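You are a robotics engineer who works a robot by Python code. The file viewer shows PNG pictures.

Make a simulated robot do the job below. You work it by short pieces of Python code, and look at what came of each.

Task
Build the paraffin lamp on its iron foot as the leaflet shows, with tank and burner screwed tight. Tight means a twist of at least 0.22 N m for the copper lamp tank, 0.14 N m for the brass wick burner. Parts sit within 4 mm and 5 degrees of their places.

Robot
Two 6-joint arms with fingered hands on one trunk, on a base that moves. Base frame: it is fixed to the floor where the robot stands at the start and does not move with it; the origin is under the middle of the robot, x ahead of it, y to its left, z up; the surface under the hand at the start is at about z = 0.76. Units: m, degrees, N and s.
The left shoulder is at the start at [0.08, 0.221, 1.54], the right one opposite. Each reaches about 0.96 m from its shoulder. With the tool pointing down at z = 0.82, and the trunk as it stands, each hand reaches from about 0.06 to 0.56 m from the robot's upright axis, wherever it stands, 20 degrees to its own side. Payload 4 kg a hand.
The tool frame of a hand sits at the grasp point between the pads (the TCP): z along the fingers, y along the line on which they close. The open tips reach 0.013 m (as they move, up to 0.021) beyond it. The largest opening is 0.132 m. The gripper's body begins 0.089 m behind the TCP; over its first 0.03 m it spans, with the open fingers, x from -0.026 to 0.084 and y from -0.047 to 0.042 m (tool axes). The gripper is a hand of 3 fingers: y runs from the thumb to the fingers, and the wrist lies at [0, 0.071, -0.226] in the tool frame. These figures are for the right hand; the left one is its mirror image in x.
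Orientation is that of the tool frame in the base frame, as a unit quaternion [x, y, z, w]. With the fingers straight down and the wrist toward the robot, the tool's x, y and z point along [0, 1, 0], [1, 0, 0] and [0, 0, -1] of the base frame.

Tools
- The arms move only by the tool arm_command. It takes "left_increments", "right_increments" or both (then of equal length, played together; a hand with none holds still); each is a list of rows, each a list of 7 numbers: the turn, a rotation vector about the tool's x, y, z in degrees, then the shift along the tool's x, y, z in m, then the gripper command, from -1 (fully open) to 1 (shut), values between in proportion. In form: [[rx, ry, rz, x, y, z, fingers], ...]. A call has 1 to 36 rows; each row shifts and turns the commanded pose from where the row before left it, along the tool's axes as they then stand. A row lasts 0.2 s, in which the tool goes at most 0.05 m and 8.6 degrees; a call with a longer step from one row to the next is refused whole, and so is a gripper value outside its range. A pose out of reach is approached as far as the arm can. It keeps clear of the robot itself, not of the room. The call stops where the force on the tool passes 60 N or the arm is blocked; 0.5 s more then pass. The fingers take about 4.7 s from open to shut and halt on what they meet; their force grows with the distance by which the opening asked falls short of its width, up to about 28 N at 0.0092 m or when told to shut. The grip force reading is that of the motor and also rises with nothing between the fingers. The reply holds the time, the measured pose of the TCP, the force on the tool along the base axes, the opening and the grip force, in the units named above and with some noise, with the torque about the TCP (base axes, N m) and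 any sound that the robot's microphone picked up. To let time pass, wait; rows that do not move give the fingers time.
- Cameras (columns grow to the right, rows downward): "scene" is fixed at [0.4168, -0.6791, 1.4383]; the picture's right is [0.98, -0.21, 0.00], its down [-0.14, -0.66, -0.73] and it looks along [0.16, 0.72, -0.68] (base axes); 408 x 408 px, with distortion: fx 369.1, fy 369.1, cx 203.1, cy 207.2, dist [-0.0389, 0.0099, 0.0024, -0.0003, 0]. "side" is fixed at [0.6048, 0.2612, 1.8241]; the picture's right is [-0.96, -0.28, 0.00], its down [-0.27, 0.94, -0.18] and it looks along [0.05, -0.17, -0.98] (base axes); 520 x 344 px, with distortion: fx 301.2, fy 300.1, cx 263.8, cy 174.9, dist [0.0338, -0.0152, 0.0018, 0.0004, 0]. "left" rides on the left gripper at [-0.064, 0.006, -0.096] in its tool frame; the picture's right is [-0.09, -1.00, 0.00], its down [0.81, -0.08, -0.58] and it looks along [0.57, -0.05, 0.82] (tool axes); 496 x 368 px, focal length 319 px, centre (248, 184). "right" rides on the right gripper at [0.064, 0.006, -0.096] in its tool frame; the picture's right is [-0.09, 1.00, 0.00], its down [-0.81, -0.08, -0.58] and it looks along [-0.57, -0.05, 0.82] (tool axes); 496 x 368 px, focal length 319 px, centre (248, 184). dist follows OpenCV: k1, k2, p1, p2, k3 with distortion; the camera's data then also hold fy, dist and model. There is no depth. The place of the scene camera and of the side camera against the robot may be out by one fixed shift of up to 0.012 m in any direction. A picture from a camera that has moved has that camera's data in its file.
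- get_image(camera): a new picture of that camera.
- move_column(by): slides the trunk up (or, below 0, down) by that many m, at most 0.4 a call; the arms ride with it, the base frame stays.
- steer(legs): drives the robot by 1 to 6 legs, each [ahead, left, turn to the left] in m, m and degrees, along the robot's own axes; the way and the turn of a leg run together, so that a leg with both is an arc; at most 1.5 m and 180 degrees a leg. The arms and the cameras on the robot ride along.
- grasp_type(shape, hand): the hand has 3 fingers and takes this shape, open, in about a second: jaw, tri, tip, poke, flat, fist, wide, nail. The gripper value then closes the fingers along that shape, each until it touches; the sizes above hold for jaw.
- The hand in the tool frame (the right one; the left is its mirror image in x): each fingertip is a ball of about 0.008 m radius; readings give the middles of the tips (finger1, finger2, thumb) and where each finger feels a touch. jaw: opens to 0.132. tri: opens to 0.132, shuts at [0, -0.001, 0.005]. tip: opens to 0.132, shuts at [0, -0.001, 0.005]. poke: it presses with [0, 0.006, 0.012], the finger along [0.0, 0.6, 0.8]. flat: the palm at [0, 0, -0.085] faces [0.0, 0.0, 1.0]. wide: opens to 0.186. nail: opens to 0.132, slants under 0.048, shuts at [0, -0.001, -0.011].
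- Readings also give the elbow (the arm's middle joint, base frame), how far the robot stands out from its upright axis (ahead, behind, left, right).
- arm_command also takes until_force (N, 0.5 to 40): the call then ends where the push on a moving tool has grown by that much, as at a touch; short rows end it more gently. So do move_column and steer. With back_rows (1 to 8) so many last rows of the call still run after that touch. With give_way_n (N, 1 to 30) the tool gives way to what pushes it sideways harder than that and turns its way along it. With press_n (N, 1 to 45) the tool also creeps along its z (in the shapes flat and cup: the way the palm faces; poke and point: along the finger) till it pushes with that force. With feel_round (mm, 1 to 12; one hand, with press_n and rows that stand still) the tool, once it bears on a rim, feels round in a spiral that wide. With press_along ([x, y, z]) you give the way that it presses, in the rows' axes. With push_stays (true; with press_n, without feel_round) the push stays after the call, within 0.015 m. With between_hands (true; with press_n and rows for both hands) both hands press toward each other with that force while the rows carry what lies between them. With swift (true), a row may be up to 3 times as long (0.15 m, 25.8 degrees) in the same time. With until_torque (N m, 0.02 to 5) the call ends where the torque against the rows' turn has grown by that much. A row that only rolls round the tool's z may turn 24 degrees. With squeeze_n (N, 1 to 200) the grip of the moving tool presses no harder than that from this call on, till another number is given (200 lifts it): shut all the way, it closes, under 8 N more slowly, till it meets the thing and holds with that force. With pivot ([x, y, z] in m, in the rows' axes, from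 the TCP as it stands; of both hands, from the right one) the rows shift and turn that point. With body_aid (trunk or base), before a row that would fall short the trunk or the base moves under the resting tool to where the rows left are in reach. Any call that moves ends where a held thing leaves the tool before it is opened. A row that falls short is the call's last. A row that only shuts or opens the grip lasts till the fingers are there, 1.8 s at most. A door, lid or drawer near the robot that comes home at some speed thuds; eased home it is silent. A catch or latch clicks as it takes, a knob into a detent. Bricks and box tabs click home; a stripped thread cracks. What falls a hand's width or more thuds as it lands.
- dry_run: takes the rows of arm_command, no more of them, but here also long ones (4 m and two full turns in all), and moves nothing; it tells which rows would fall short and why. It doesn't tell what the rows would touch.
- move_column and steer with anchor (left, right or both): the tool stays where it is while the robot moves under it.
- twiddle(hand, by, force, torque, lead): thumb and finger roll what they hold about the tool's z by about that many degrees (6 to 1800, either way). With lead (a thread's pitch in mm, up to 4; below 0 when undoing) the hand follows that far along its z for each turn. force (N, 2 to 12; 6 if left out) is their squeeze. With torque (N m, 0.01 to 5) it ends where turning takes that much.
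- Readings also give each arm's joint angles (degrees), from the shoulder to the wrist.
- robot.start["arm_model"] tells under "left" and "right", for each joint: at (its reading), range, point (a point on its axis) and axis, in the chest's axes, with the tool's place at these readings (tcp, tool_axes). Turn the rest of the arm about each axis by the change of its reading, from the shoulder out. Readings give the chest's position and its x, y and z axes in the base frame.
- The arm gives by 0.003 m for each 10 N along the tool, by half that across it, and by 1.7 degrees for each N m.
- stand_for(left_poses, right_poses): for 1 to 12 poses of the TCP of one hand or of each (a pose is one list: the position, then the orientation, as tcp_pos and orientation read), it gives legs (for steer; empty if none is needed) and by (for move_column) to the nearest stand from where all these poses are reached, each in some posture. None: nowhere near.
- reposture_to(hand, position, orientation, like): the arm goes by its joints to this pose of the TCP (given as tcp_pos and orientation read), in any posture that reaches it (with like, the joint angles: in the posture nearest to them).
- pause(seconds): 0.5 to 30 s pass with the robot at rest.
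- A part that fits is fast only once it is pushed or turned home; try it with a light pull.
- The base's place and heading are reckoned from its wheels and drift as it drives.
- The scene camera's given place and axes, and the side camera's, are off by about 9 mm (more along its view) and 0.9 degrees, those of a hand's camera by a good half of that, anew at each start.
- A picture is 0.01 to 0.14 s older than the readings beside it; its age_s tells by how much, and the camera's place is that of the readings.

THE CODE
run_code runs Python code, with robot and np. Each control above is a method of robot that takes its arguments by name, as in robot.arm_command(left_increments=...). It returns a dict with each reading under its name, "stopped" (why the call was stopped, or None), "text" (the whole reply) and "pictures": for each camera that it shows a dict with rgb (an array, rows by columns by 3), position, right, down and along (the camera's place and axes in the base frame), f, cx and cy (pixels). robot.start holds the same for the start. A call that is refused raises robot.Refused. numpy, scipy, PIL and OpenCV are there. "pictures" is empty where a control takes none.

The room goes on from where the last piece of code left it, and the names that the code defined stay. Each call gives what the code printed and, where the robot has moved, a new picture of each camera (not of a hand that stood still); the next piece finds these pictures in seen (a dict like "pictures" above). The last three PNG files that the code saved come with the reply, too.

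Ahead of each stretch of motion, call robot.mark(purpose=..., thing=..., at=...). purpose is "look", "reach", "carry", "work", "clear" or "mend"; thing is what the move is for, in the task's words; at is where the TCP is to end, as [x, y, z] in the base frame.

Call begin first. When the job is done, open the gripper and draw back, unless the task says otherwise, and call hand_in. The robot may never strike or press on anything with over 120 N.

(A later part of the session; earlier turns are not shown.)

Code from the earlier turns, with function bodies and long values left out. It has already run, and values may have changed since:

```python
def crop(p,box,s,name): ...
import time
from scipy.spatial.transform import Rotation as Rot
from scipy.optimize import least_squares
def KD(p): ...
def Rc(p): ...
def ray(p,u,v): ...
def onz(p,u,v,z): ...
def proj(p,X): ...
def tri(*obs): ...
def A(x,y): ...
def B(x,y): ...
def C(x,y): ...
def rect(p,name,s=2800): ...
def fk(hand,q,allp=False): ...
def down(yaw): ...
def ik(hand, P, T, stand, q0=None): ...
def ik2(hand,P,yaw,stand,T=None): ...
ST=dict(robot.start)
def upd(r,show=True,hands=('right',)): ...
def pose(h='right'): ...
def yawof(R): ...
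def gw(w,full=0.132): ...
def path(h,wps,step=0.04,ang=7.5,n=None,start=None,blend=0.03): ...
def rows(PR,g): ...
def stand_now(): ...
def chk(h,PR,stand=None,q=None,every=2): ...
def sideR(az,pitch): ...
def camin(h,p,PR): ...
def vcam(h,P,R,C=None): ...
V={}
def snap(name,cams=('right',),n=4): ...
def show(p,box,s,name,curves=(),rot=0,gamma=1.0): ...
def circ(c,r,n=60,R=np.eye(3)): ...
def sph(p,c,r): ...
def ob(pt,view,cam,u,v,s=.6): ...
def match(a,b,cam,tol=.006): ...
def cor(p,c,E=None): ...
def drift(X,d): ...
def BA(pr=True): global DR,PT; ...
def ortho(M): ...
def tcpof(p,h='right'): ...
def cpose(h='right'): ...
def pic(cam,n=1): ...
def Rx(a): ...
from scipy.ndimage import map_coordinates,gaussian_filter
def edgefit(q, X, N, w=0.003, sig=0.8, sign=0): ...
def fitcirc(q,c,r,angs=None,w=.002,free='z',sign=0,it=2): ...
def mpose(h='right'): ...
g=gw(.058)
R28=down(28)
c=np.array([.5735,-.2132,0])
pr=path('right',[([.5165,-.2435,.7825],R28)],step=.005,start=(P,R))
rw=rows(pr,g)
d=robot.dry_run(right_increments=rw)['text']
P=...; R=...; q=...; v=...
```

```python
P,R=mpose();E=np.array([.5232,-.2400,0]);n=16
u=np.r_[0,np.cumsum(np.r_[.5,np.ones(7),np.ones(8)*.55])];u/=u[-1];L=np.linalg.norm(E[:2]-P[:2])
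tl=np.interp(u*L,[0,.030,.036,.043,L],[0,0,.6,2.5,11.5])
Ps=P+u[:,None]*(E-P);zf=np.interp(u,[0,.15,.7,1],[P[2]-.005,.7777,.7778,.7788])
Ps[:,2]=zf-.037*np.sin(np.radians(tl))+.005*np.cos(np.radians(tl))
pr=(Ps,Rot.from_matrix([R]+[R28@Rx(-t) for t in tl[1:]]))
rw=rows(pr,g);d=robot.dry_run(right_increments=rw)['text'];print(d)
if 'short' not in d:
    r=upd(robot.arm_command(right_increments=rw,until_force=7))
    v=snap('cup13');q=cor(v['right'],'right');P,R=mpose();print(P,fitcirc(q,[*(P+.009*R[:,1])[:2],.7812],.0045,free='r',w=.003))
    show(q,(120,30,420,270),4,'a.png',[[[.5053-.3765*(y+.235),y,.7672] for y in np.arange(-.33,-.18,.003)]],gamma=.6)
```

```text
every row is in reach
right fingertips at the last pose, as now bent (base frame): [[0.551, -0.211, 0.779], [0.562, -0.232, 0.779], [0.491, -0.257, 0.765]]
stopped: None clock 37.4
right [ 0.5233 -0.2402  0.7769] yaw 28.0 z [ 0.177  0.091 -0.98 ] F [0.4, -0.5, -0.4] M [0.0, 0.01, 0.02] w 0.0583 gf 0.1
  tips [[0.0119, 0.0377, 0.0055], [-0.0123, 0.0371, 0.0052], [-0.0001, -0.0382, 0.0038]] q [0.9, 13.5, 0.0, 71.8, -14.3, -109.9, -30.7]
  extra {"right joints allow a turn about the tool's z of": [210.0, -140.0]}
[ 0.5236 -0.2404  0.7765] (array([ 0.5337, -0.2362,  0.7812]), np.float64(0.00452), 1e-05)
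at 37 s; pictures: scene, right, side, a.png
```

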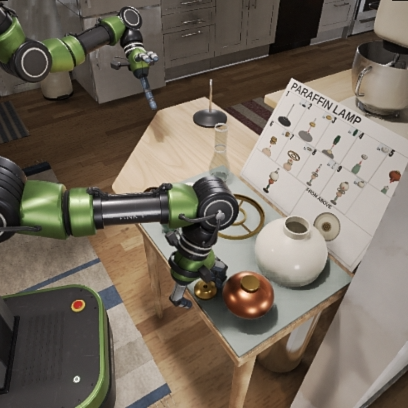

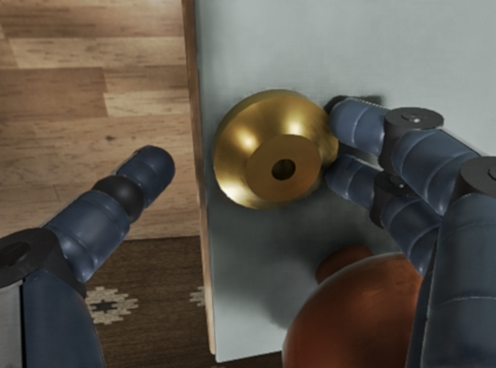

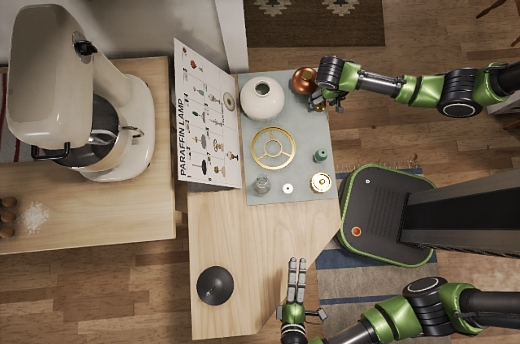

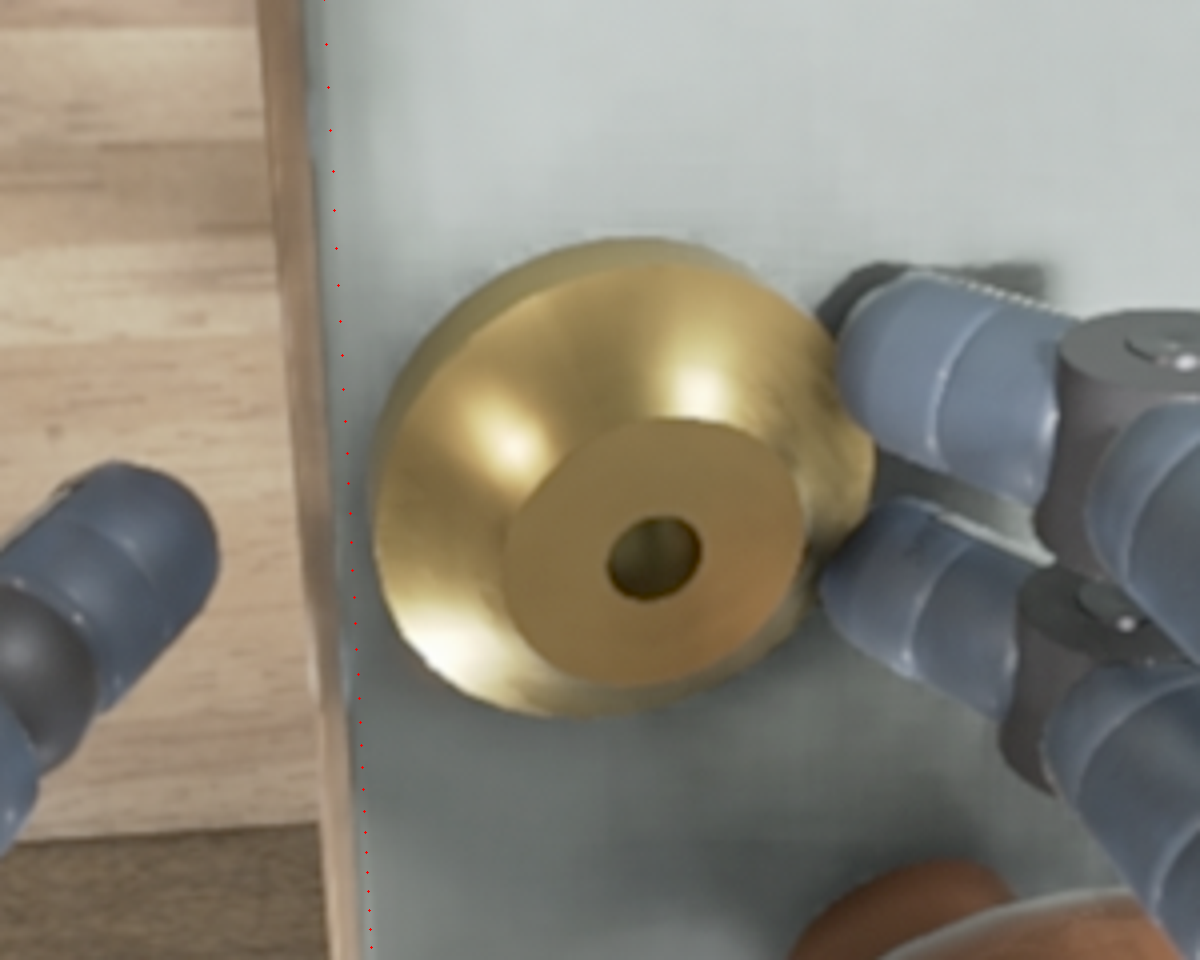

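```python
g=gw(.047)
r=upd(robot.arm_command(right_increments=[[0,0,0,0,-.001,0,g]]*2+[[0,0,0,0,0,0,g]]))
r=upd(robot.arm_command(right_increments=[[0,0,0,0,0,0,g]]*5,press_n=3))
r=upd(robot.arm_command(right_increments=[[0,0,0,0,0,0,gw(.030)]]*4,press_n=3,squeeze_n=12))
v=snap('cup14');q=cor(v['right'],'right');P,R=mpose();print(P,fitcirc(q,[*P[:2],.7812],.0045,free='r',w=.003))
show(q,(120,30,420,270),4,'a.png',[[[.5053-.3765*(y+.235),y,.7672] for y in np.arange(-.33,-.18,.003)]],gamma=.6)
```

```text
stopped: None clock 38.9
right [ 0.5223 -0.2393  0.7762] yaw 28.0 z [ 0.177  0.091 -0.98 ] F [0.1, 0.3, 0.0] M [0.02, 0.0, 0.0] w 0.0468 gf 0.0
  tips [[0.0122, 0.0311, 0.0049], [-0.0111, 0.0311, 0.0058], [0.0003, -0.0332, 0.0039]] q [1.0, 13.2, 0.0, 72.0, -14.3, -109.9, -30.8]
  extra {"right joints allow a turn about the tool's z of": [210.0, -140.0]}
stopped: None clock 40.1
right [ 0.5225 -0.2395  0.7758] yaw 27.9 z [ 0.183  0.092 -0.979] F [-0.7, 0.5, 4.0] M [0.09, -0.08, 0.06] w 0.0468 gf 0.0
  tips [[0.0124, 0.0318, 0.0051], [-0.0111, 0.0311, 0.0058], [0.0003, -0.0332, 0.0039]] q [1.1, 13.2, 0.0, 72.0, -14.2, -109.6, -31.0]
  extra {'left_mean force': [0.07, -0.15, 0.11], 'right_mean force': [-0.16, 0.48, 2.32], 'right_touch': [[0.0117, 0.0321, 0.0143], [-0.0104, 0.0312, 0.0143], None], "right joints allow a turn about the tool's z of": [210.0, -140.0]}
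stopped: None clock 41.7
right [ 0.5228 -0.2392  0.776 ] yaw 27.8 z [ 0.182  0.094 -0.979] F [0.5, 1.3, 3.8] M [0.08, -0.1, 0.01] w 0.0402 gf 11.8
  tips [[0.0121, 0.0303, 0.0045], [-0.0117, 0.0296, 0.0047], [-0.0002, -0.0268, 0.0024]] q [1.1, 13.2, 0.0, 72.1, -14.2, -109.6, -30.8]
  extra {'left_mean force': [-0.27, -0.01, 0.3], 'right_mean force': [1.28, 0.45, 3.1], 'right_touch': [[0.0114, 0.0261, 0.0084], [-0.0091, 0.025, 0.0064], [0.0021, -0.0196, 0.0021]], "right joints allow a turn about the tool's z of": [210.0, -140.0]}
[ 0.5231 -0.2401  0.7759] (array([ 0.5279, -0.2395,  0.7812]), np.float64(0.00455), 5e-05)
at 42 s; pictures: scene, right, side, a.png
```

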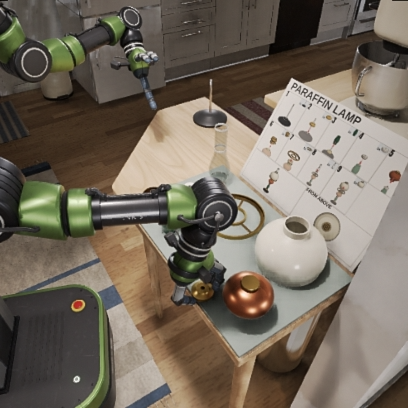

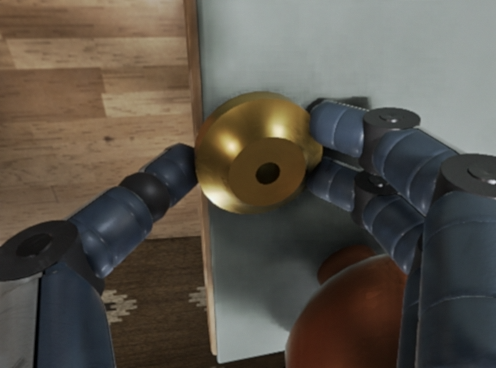

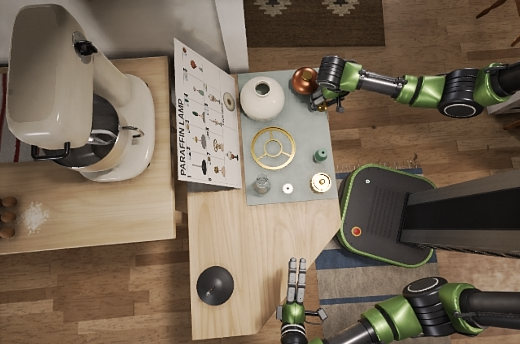

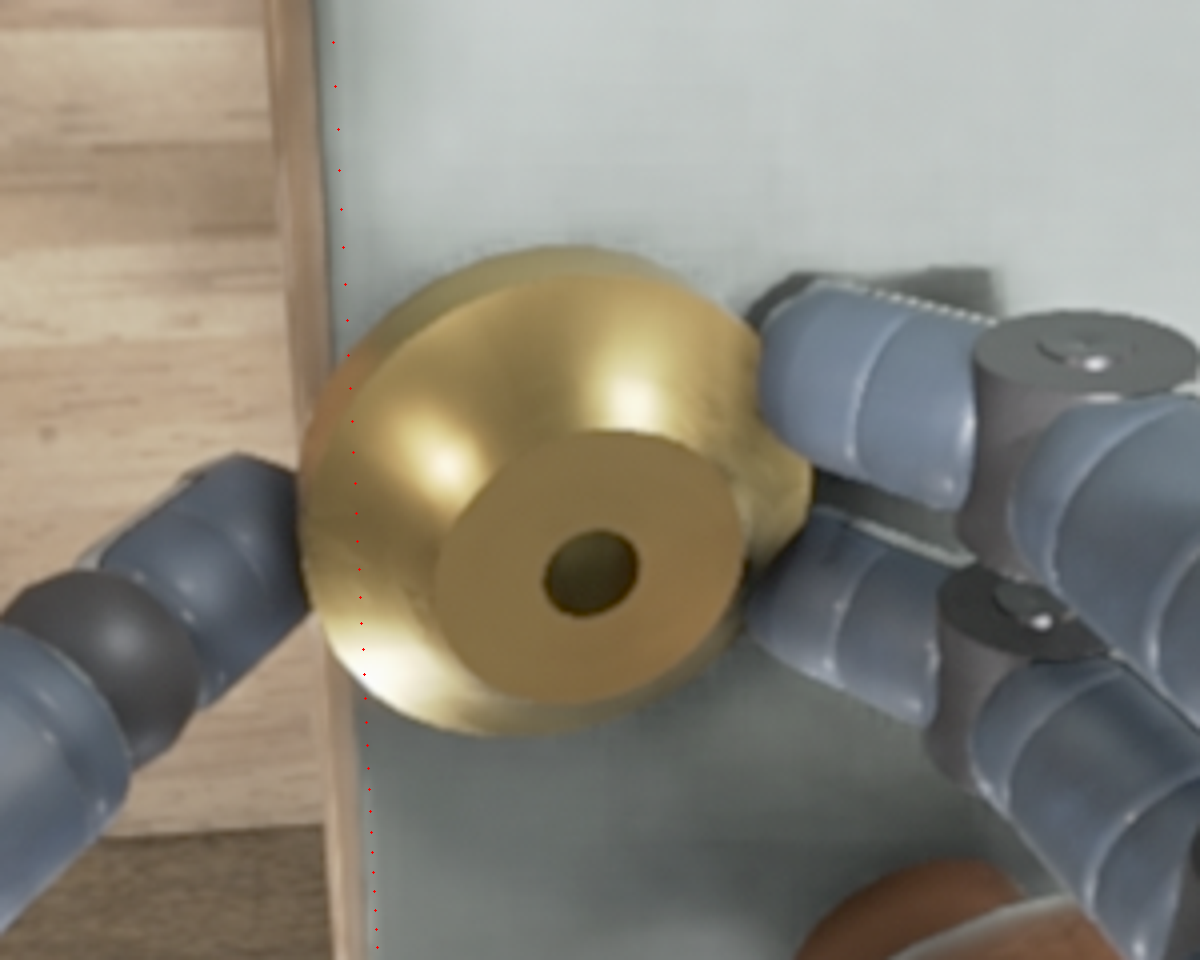

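```python
robot.mark(purpose='carry',thing='brass cup',at=[.709,.474,.93])
g=gw(.030);P,R=mpose();GR_cup=(P,R)
pr=path('right',[(P+[0,0,.013],R),(P+[.018,.018,.028],R)],step=.005,start=(P,R))
r=upd(robot.arm_command(right_increments=rows(pr,g)))
v=snap('cup15');q=cor(v['right'],'right')
show(q,(120,30,420,270),4,'a.png',[],gamma=.6)
```

```text
stopped: stopped in row 8 (right hand): the held thing left the tool; the commanded pose is now the measured one clock 43.5
right [ 0.5337 -0.2278  0.798 ] yaw 28.1 z [ 0.178  0.092 -0.98 ] F [-0.4, 0.5, -0.8] M [-0.01, -0.04, 0.02] w 0.0288 gf 0.0
  tips [[0.0118, 0.023, 0.005], [-0.0124, 0.0228, 0.0047], [0.0001, -0.0239, 0.0038]] q [-0.5, 14.7, 0.0, 73.8, -14.0, -113.3, -30.0]
  extra {"right joints allow a turn about the tool's z of": [0.0, -140.0], 'stopped in row 8 (right hand)': 'the held thing left the tool; the commanded pose is now the measured one'}
at 44 s; pictures: scene, right, side, a.png
```

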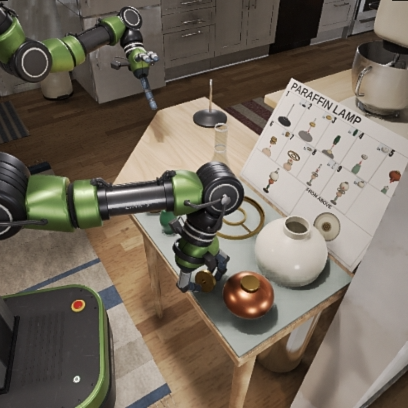

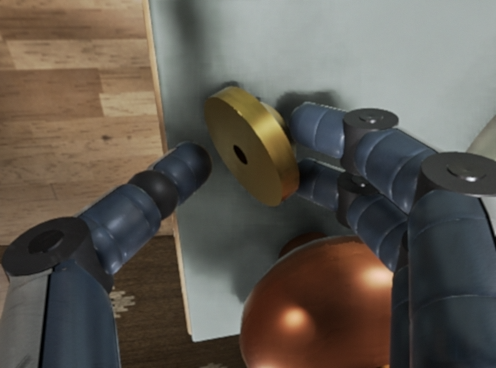

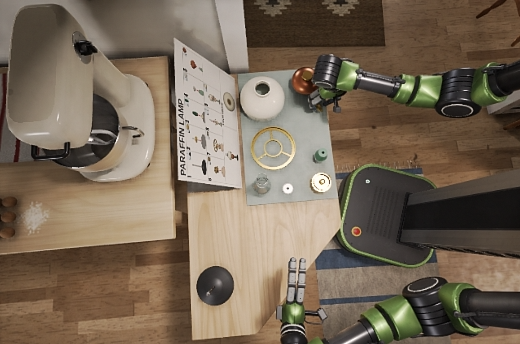

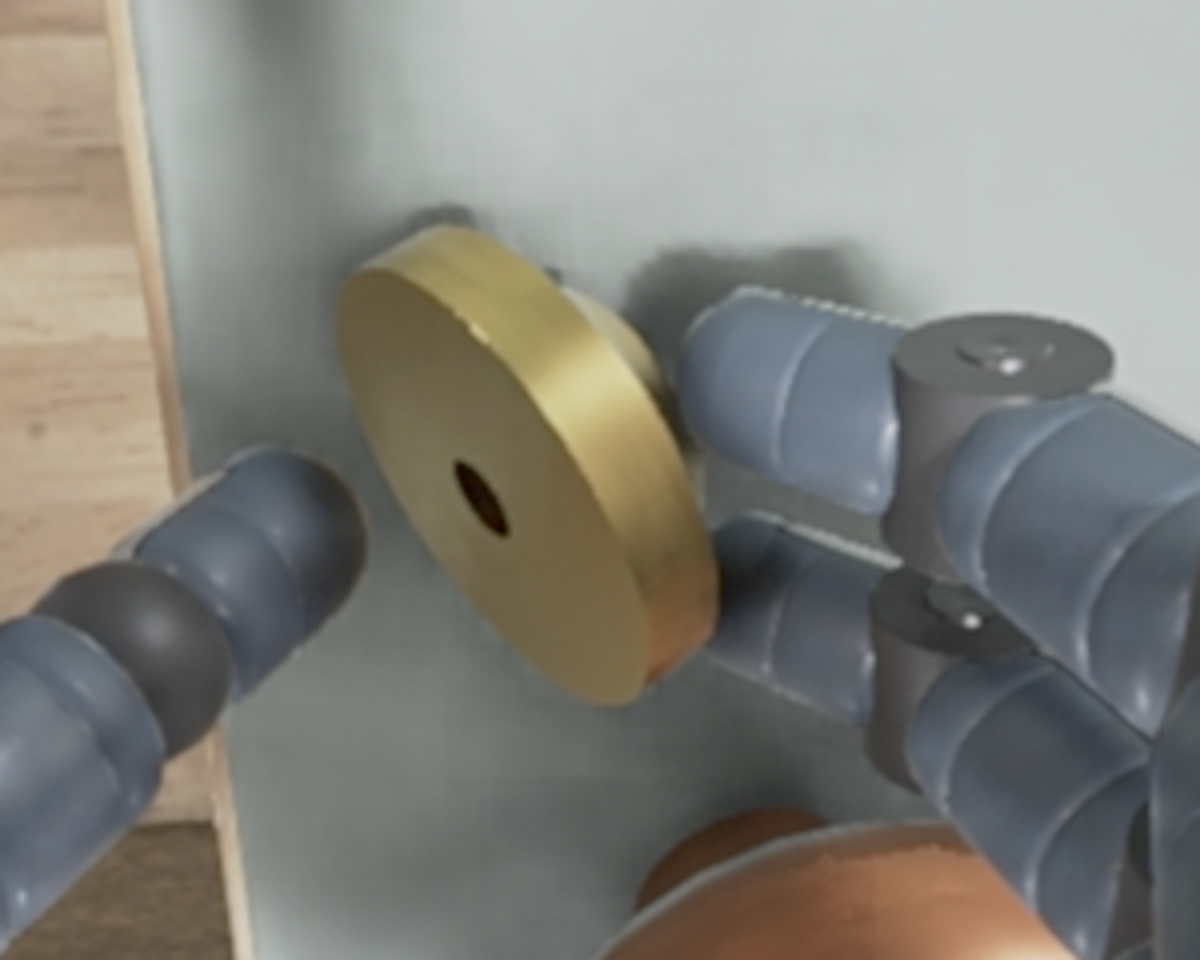

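```python
v=snap('cup16',('right','side','scene'));q=cor(v['right'],'right')
def frame(a):
    a=np.array(a,float);a/=np.linalg.norm(a);x=np.cross([0.01,0.02,1] if abs(a[2])<.9 else [0,1,0],a);x/=np.linalg.norm(x);return np.array([x,np.cross(a,x),a]).T
def fitpose(q,groups,c0,a0):
    # groups: (h, r, pixels)
    F=frame(a0);D=[np.array([ray(q,*p)[1] for p in g[2]]) for g in groups];o=q['position']
    def ax(x): a=F@[x[3],x[4],1];return a/np.linalg.norm(a)
    def f(x):
        a=ax(x);res=[]
        for (h,r_,px),d in zip(groups,D):
            C_=proj(q,circ(x[:3]+h*a,r_,360,frame(a)))
            for p in px:
                i=np.linalg.norm(C_-p,axis=1).argmin();t=C_[(i+1)%360]-C_[i-1];t/=np.linalg.norm(t);e=p-C_[i];res.append(t[0]*e[1]-t[1]*e[0])
        return np.array(res)
    s=least_squares(f,np.r_[c0,0,0],x_scale=[.001]*3+[.05]*2,diff_step=None,loss='soft_l1',f_scale=.5)
    return s.x[:3],ax(s.x),np.abs(s.fun).mean()
px=lambda L,b=(120,30),s=4:np.array(L)/s+b
G=[(0,.0248,px([(339,305),(372,269),(450,305),(530,390),(600,505),(640,610),(647,670),(612,705),(540,662),(450,560),(380,445),(348,360)])),
   (.007,.0248,px([(450,226),(520,255),(600,335),(670,445),(710,545),(719,600)])),
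   (0,.0045,px([(459,461),(507,535),(492,490),(472,508)]))]
P,R=mpose();c,a,e=fitpose(cor(V['cup15']['right'],'right'),G,P+[-.005,0,-.005],[1,.3,0]);print(c,a,e,np.degrees(np.arctan2(a[1],a[0])),'in tool',R.T@(c-P),R.T@a)
def cupc(c,a): return [circ(c+h*a,r_,70,frame(a)) for h,r_ in[(0,.0248),(.007,.0248),(0,.0045),(.0148,.0144)]]
show(q,(120,30,420,270),4,'a.png',cupc(c,a),gamma=.6)
```

```text
[ 0.5316 -0.228   0.7899] [ 0.7048  0.6109 -0.3606] 0.841195416405321 40.915140233777706 in tool [ 0.0011 -0.0036  0.0076] [0.2101 0.818  0.5355]
at 44 s; pictures: a.png
```

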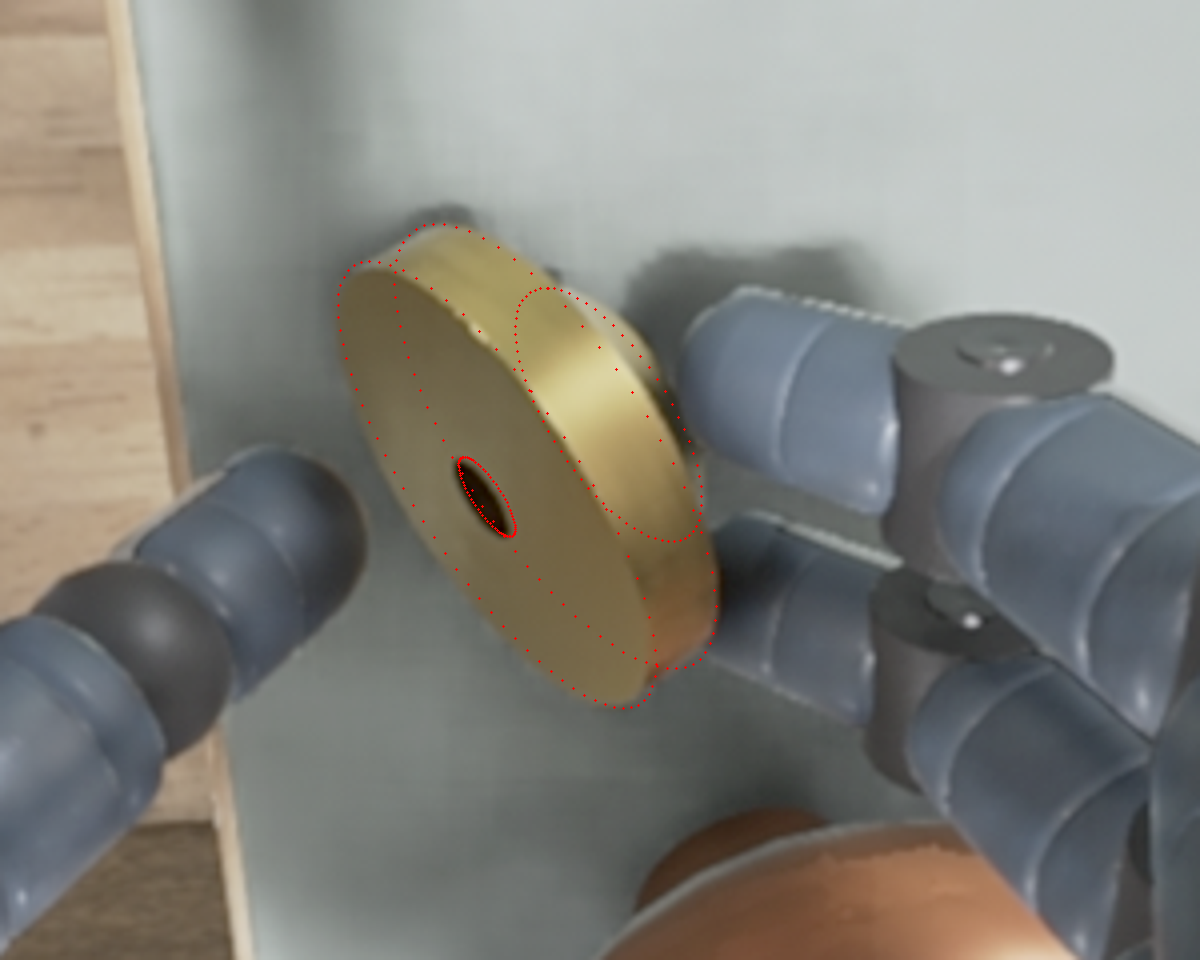

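```python
robot.mark(purpose='mend',thing='brass cup',at=[.526,-.229,.797])
P,R=mpose();R0=down(30)
pr=path('right',[(P+.003*R0[:,0]-.007*R0[:,1]+[0,0,.7972-P[2]],down(36)@Rx(-9))],n=6,start=(P,R))
rw=rows(pr,gw(.022));d=robot.dry_run(right_increments=rw)['text'];print(d)
if 'short' not in d:
    r=upd(robot.arm_command(right_increments=rw));time.sleep(1)
    v=snap('cup17');q=cor(v['right'],'right');P,R=tcpof(v['right'])
    show(q,(120,30,420,270),4,'a.png',cupc(P+R@[0,-.0075,.0045],R[:,1]),gamma=.6)
```

```text
every row is in reach
right fingertips at the last pose, as now bent (base frame): [[0.538, -0.205, 0.796], [0.552, -0.224, 0.796], [0.508, -0.242, 0.79]]
stopped: stopped in row 6 (right hand): the held thing left the tool; the commanded pose is now the measured one clock 45.6
right [ 0.5251 -0.2287  0.7968] yaw 35.8 z [ 0.124  0.093 -0.988] F [-0.5, 1.0, 0.4] M [0.01, 0.01, 0.01] w 0.0216 gf 0.0
  tips [[0.0117, 0.019, 0.0053], [-0.0121, 0.019, 0.0052], [0.0003, -0.0201, 0.0041]] q [-1.4, 14.6, 0.0, 73.4, -18.4, -113.3, -38.1]
  extra {"right joints allow a turn about the tool's z of": [0.0, -130.0], 'stopped in row 6 (right hand)': 'the held thing left the tool; the commanded pose is now the measured one'}
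at 46 s; pictures: scene, right, side, a.png
```

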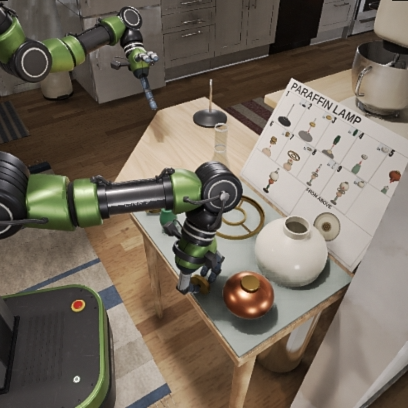

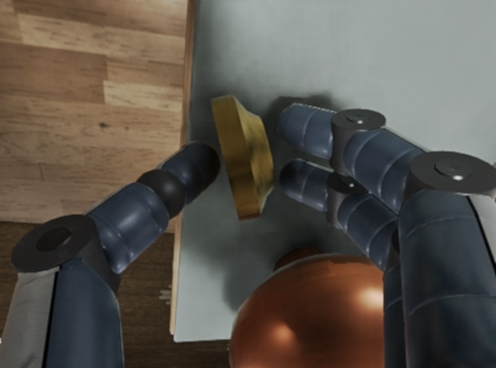

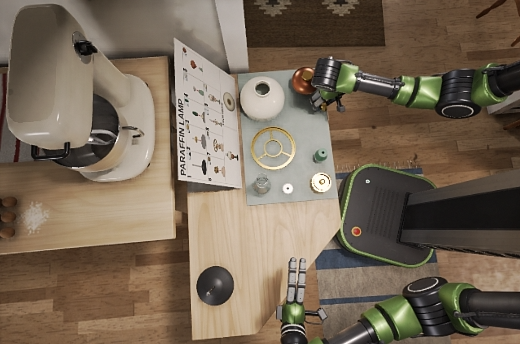

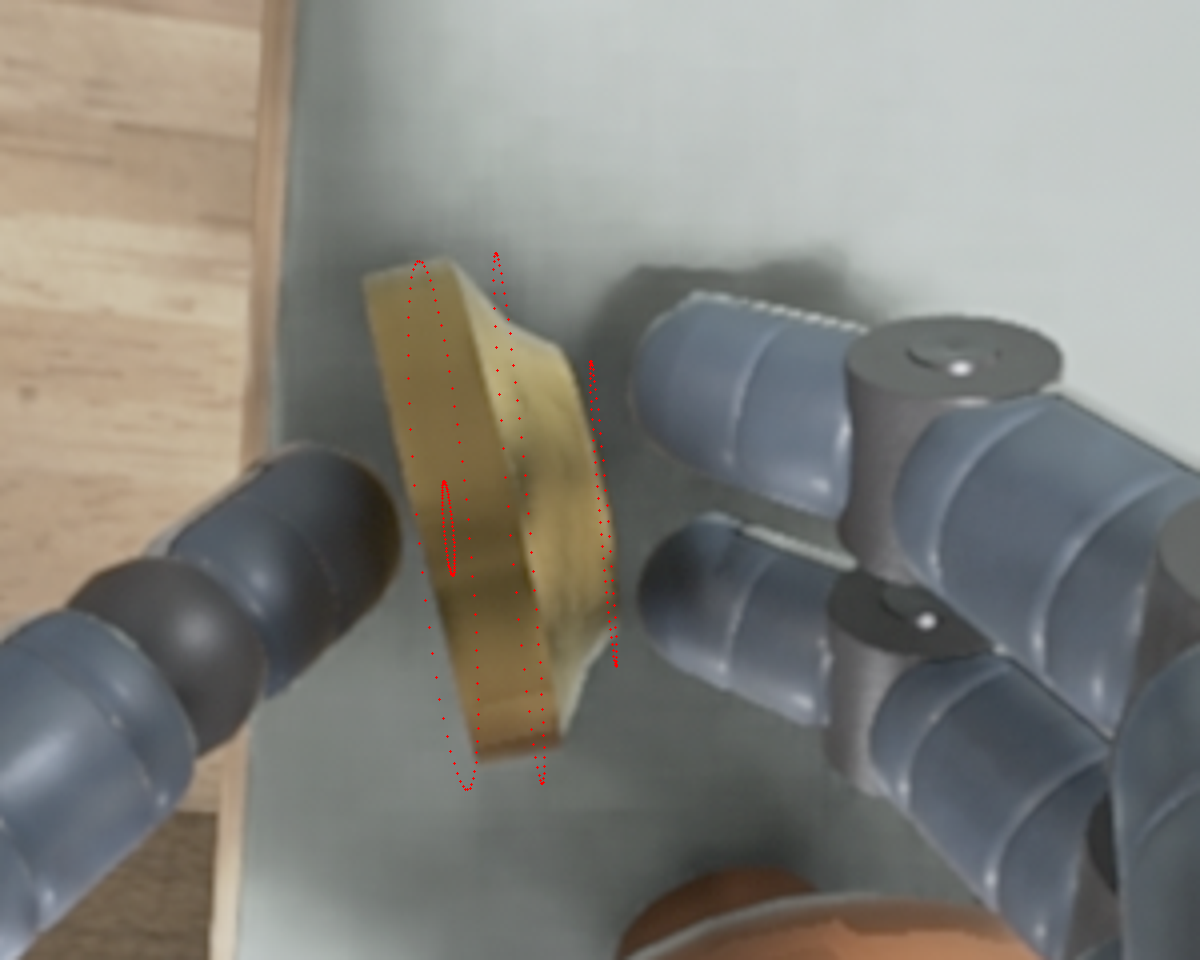

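```python
r=upd(robot.arm_command(right_increments=[[0,0,-2,0,-.0005,.0003,1],[0,0,0,0,0,0,1],[0,0,0,0,0,0,1]],squeeze_n=14));time.sleep(1)
v=snap('cup18');q=cor(v['right'],'right');P,R=tcpof(v['right'])
def cupc(c,a): return [circ(c+h*a,r_,70,frame(a)) for h,r_ in[(0,.024),(.0072,.024),(.0156,.014)]]
show(q,(120,30,420,270),4,'a.png',cupc(P+R@[0,-.008,.0045],R[:,1]),gamma=.6)
def hand_over(az,el,phi,H):
    RR=down(az)@Rx(-el)@Rot.from_euler('y',phi,degrees=True).as_matrix();a=RR[:,1]
    RL_=np.array([-RR[:,2],RR[:,0],-a]).T
    PLh=np.array(H)+RR@[0,-.008+.0015+.0045,.0045]
    return RR,RL_,PLh
for az,el,phi,H in[(110,35,0,[.56,-.11,.91]),(110,45,0,[.56,-.10,.90]),(120,40,0,[.56,-.09,.90]),(100,40,0,[.54,-.10,.90])]:
    RR,RL_,PLh=hand_over(az,el,phi,H);print(az,el,H,np.linalg.det(RL_))
    chk('right',path('right',[(pose()[0]+[0,.01,.03],down(48)@Rx(-15)),(H,RR)]),every=50)
    ql=chk('left',path('left',[(PLh+RR[:,1]*.07,RL_),(PLh,RL_)]),every=4)
    print([ (x+ST['chest position']).round(2) for x in fk('left',ql,True)[2][3:6]])
```

```text
stopped: None clock 46.8
right [ 0.5252 -0.2291  0.7972] yaw 37.9 z [ 0.12   0.096 -0.988] F [-0.6, 0.4, -0.5] M [-0.02, -0.01, 0.04] w 0.0117 gf 13.7
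  tips [[0.0121, 0.0121, 0.0054], [-0.0121, 0.0135, 0.0055], [0.0003, -0.0132, 0.0035]] q [-1.5, 14.5, 0.0, 73.5, -19.3, -112.7, -40.1]
  extra {'left_mean force': [-0.43, -0.12, 0.0], 'right_mean force': [0.2, 0.34, 0.21], 'right_touch': [[0.0125, 0.0074, 0.0042], [-0.0123, 0.0086, 0.0041], [0.0006, -0.0091, 0.0022]], "right joints allow a turn about the tool's z of": [0.0, -130.0]}
110 35 [0.56, -0.11, 0.91] 1.0000000000000002
0 [ 0.525 -0.229  0.797] [  -1.   14.    0.   74.  -19. -113.  -40.] 0.0
12 [ 0.56 -0.11  0.91] [  -5.   20.    0.   84.   -5. -102. -106.] 0.0
0 [0.504 0.319 0.985] [  39.   17.    0.   80.   40. -113. -107.] 0.0
4 [0.514 0.212 0.973] [  26.    6.    0.   97.   39.  -95. -115.] 0.0
8 [0.526 0.089 0.96 ] [   6.   -3.    0.  107.   31.  -68. -122.] 0.0
12 [ 0.538 -0.033  0.948] [ -17.   -5.    0.  105.   11.  -40. -122.] 0.0
15 [ 0.56  -0.109  0.905] [ -27.    2.    0.   91.   -5.  -29. -108.] 0.0
[array([0.12, 0.2 , 1.06]), array([0.22, 0.15, 1.02]), array([0.43, 0.04, 1.03])]
110 45 [0.56, -0.1, 0.9] 1.0000000000000002
0 [ 0.525 -0.229  0.797] [  -1.   14.    0.   74.  -19. -113.  -40.] 0.0
12 [ 0.56 -0.1   0.9 ] [  -2.   21.    0.   77.    5. -100. -107.] 0.0
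0 [0.504 0.319 0.985] [  39.   17.    0.   80.   40. -113. -107.] 0.0
4 [0.514 0.22  0.974] [  26.    7.    0.   96.   37.  -98. -114.] 0.0
8 [0.526 0.107 0.962] [   7.   -0.    0.  107.   27.  -77. -121.] 0.0
12 [ 0.538 -0.006  0.95 ] [ -15.   -2.    0.  108.    8.  -55. -121.] 0.0
16 [ 0.559 -0.098  0.895] [ -29.    4.    0.   92.  -11.  -39. -110.] 0.0
[array([0.13, 0.19, 1.06]), array([0.23, 0.14, 1.03]), array([0.43, 0.03, 1.05])]
120 40 [0.56, -0.09, 0.9] 1.0
0 [ 0.525 -0.229  0.797] [  -1.   14.    0.   74.  -19. -113.  -40.] 0.0
13 [ 0.56 -0.09  0.9 ] [  -6.   23.    0.   76.    0.  -99. -114.] 0.0
0 [0.504 0.319 0.985] [  39.   17.    0.   80.   40. -113. -107.] 0.0
4 [0.512 0.215 0.972] [  26.    5.    0.   99.   35.  -96. -112.] 0.0
8 [0.522 0.097 0.957] [   4.   -5.    0.  111.   22.  -70. -115.] 0.0
12 [ 0.531 -0.022  0.943] [ -22.   -7.    0.  110.  -10.  -46. -103.] 0.0
15 [ 0.559 -0.089  0.895] [-31.   0.   0.  93. -26. -37. -88.] 0.0
[array([0.11, 0.2 , 1.06]), array([0.21, 0.14, 1.03]), array([0.41, 0.03, 1.04])]
100 40 [0.54, -0.1, 0.9] 1.0000000000000004
0 [ 0.525 -0.229  0.797] [  -1.   14.    0.   74.  -19. -113.  -40.] 0.0
11 [ 0.54 -0.1   0.9 ] [  -4.   15.    0.   88.   -0. -103.  -96.] 0.0
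0 [0.504 0.319 0.985] [  39.   17.    0.   80.   40. -113. -107.] 0.0
4 [0.511 0.222 0.973] [  27.    8.    0.   94.   39.  -98. -117.] 0.0
8 [0.519 0.111 0.959] [  10.    0.    0.  103.   35.  -77. -129.] 0.0
12 [0.527 0.001 0.946] [  -9.   -3.    0.  105.   26.  -53. -138.] 0.0
16 [ 0.54  -0.099  0.895] [ -24.    2.    0.   91.   13.  -34. -133.] 0.0
[array([0.12, 0.2 , 1.06]), array([0.23, 0.15, 1.03]), array([0.44, 0.06, 1.04])]
at 47 s; pictures: scene, right, side, a.png
```

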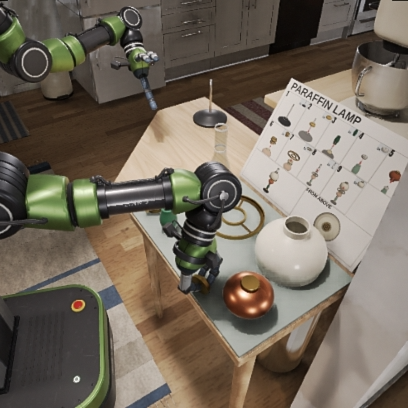

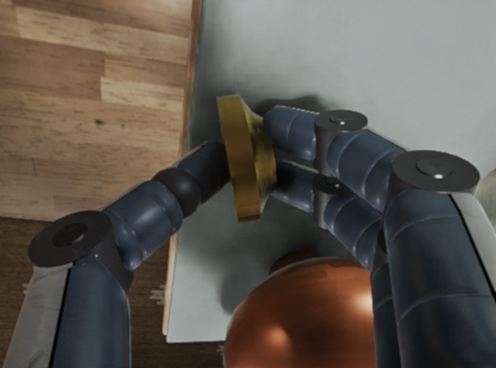

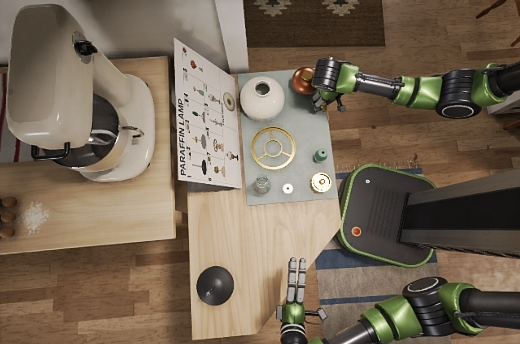

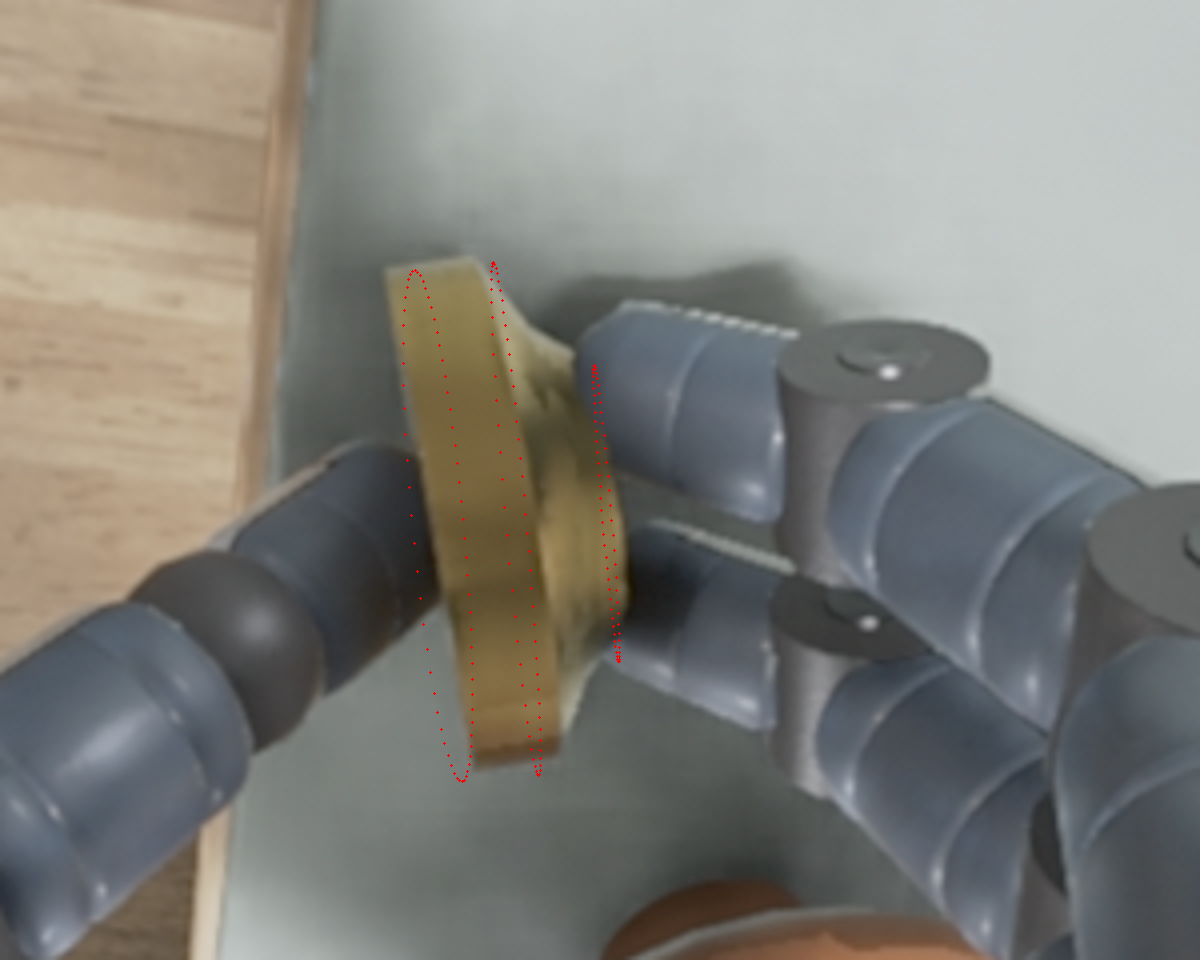

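```python
H=np.array([.56,-.10,.90]);RR,RL_,PLh=hand_over(110,40,0,H)
pl=path('left',[(PLh+RR[:,1]*.055,RL_)],start=mpose('left'),step=.035,ang=6.5);n=len(pl[0])-1
u=np.linspace(0,1,n+1);pl[0][:,0]-=.02*np.sin(np.pi*u)
P,R=mpose()
pr=path('right',[(P+[.008,.012,.025],down(48)@Rx(-14)),(H,RR)],n=n,start=(P,R))
d=robot.dry_run(left_increments=rows(pl,gw(.066))+[[0,0,0,0,0,.011,gw(.066)]]*5,right_increments=rows(pr,1)+[[0,0,0,0,0,0,1]]*5)['text'];print(n,d)
```

```text
16 every row is in reach
left fingertips at the last pose, as now bent (base frame): [[0.488, -0.12, 0.882], [0.494, -0.135, 0.9], [0.631, -0.075, 0.892]]
right fingertips at the last pose, as now bent (base frame): [[0.544, -0.09, 0.904], [0.566, -0.082, 0.904], [0.563, -0.107, 0.889]]
at 47 s; pictures: scene, side
```

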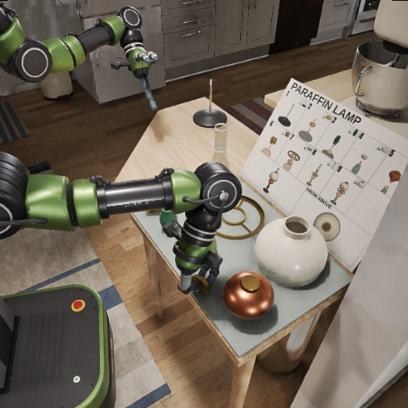

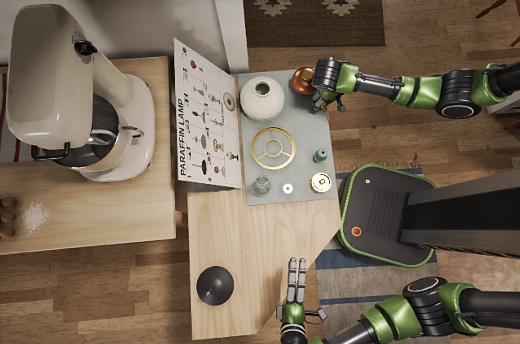

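```python
robot.mark(purpose='mend',thing='brass cup',at=H.tolist())
r=upd(robot.arm_command(left_increments=rows(pl,gw(.066)),right_increments=rows(pr,1)),hands=('left','right'));time.sleep(1)
v=snap('ho1',('right','left'))
P,R=mpose();P2,R2=mpose('left')
for nme,h in[('a.png','right'),('b.png','left')]:
    q=cor(v[h],h)
    show(q,(0,0,496,368),2.6,nme,cupc(P+R@[0,-.008,.0045],R[:,1])+[sph(q,P2+R2@t,.008) for t in v['left']['tips']]+[sph(q,P+R@t,.008) for t in v['right']['tips']]+[circ(PT[k],.003,12) for k in['tank top','shade top','stem hole','white hole','burner top','ring c','chim top']],gamma=.65)
```

```text
stopped: None clock 51.4
left [ 0.5442 -0.0601  0.9292] yaw -160.0 z [ 0.261 -0.718 -0.645] F [-1.4, 0.7, -0.4] M [0.0, -0.01, 0.01] w 0.0654 gf 0.0
  tips [[-0.0125, 0.0415, 0.0053], [0.0121, 0.0405, 0.0044], [0.0004, -0.0421, 0.0044]] q [-22.8, -2.3, 0.0, 101.5, -0.7, -38.6, -117.7]
right [ 0.5599 -0.0992  0.9003] yaw 109.9 z [-0.216  0.603 -0.767] F [0.7, -0.5, -0.4] M [0.03, -0.01, 0.02] w 0.0117 gf 14.1
  tips [[0.0121, 0.0121, 0.0054], [-0.0121, 0.0135, 0.0055], [0.0003, -0.0132, 0.0035]] q [-4.2, 20.2, 0.0, 80.1, -0.2, -100.1, -105.5]
  extra {'right_touch': [[0.0114, 0.0069, 0.0049], [-0.0126, 0.0069, 0.0041], [0.0, -0.009, 0.004]], "left joints allow a turn about the tool's z of": [20.0, -320.0], "right joints allow a turn about the tool's z of": [30.0, -70.0]}
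at 51 s; pictures: scene, right, left, side, a.png, b.png
```

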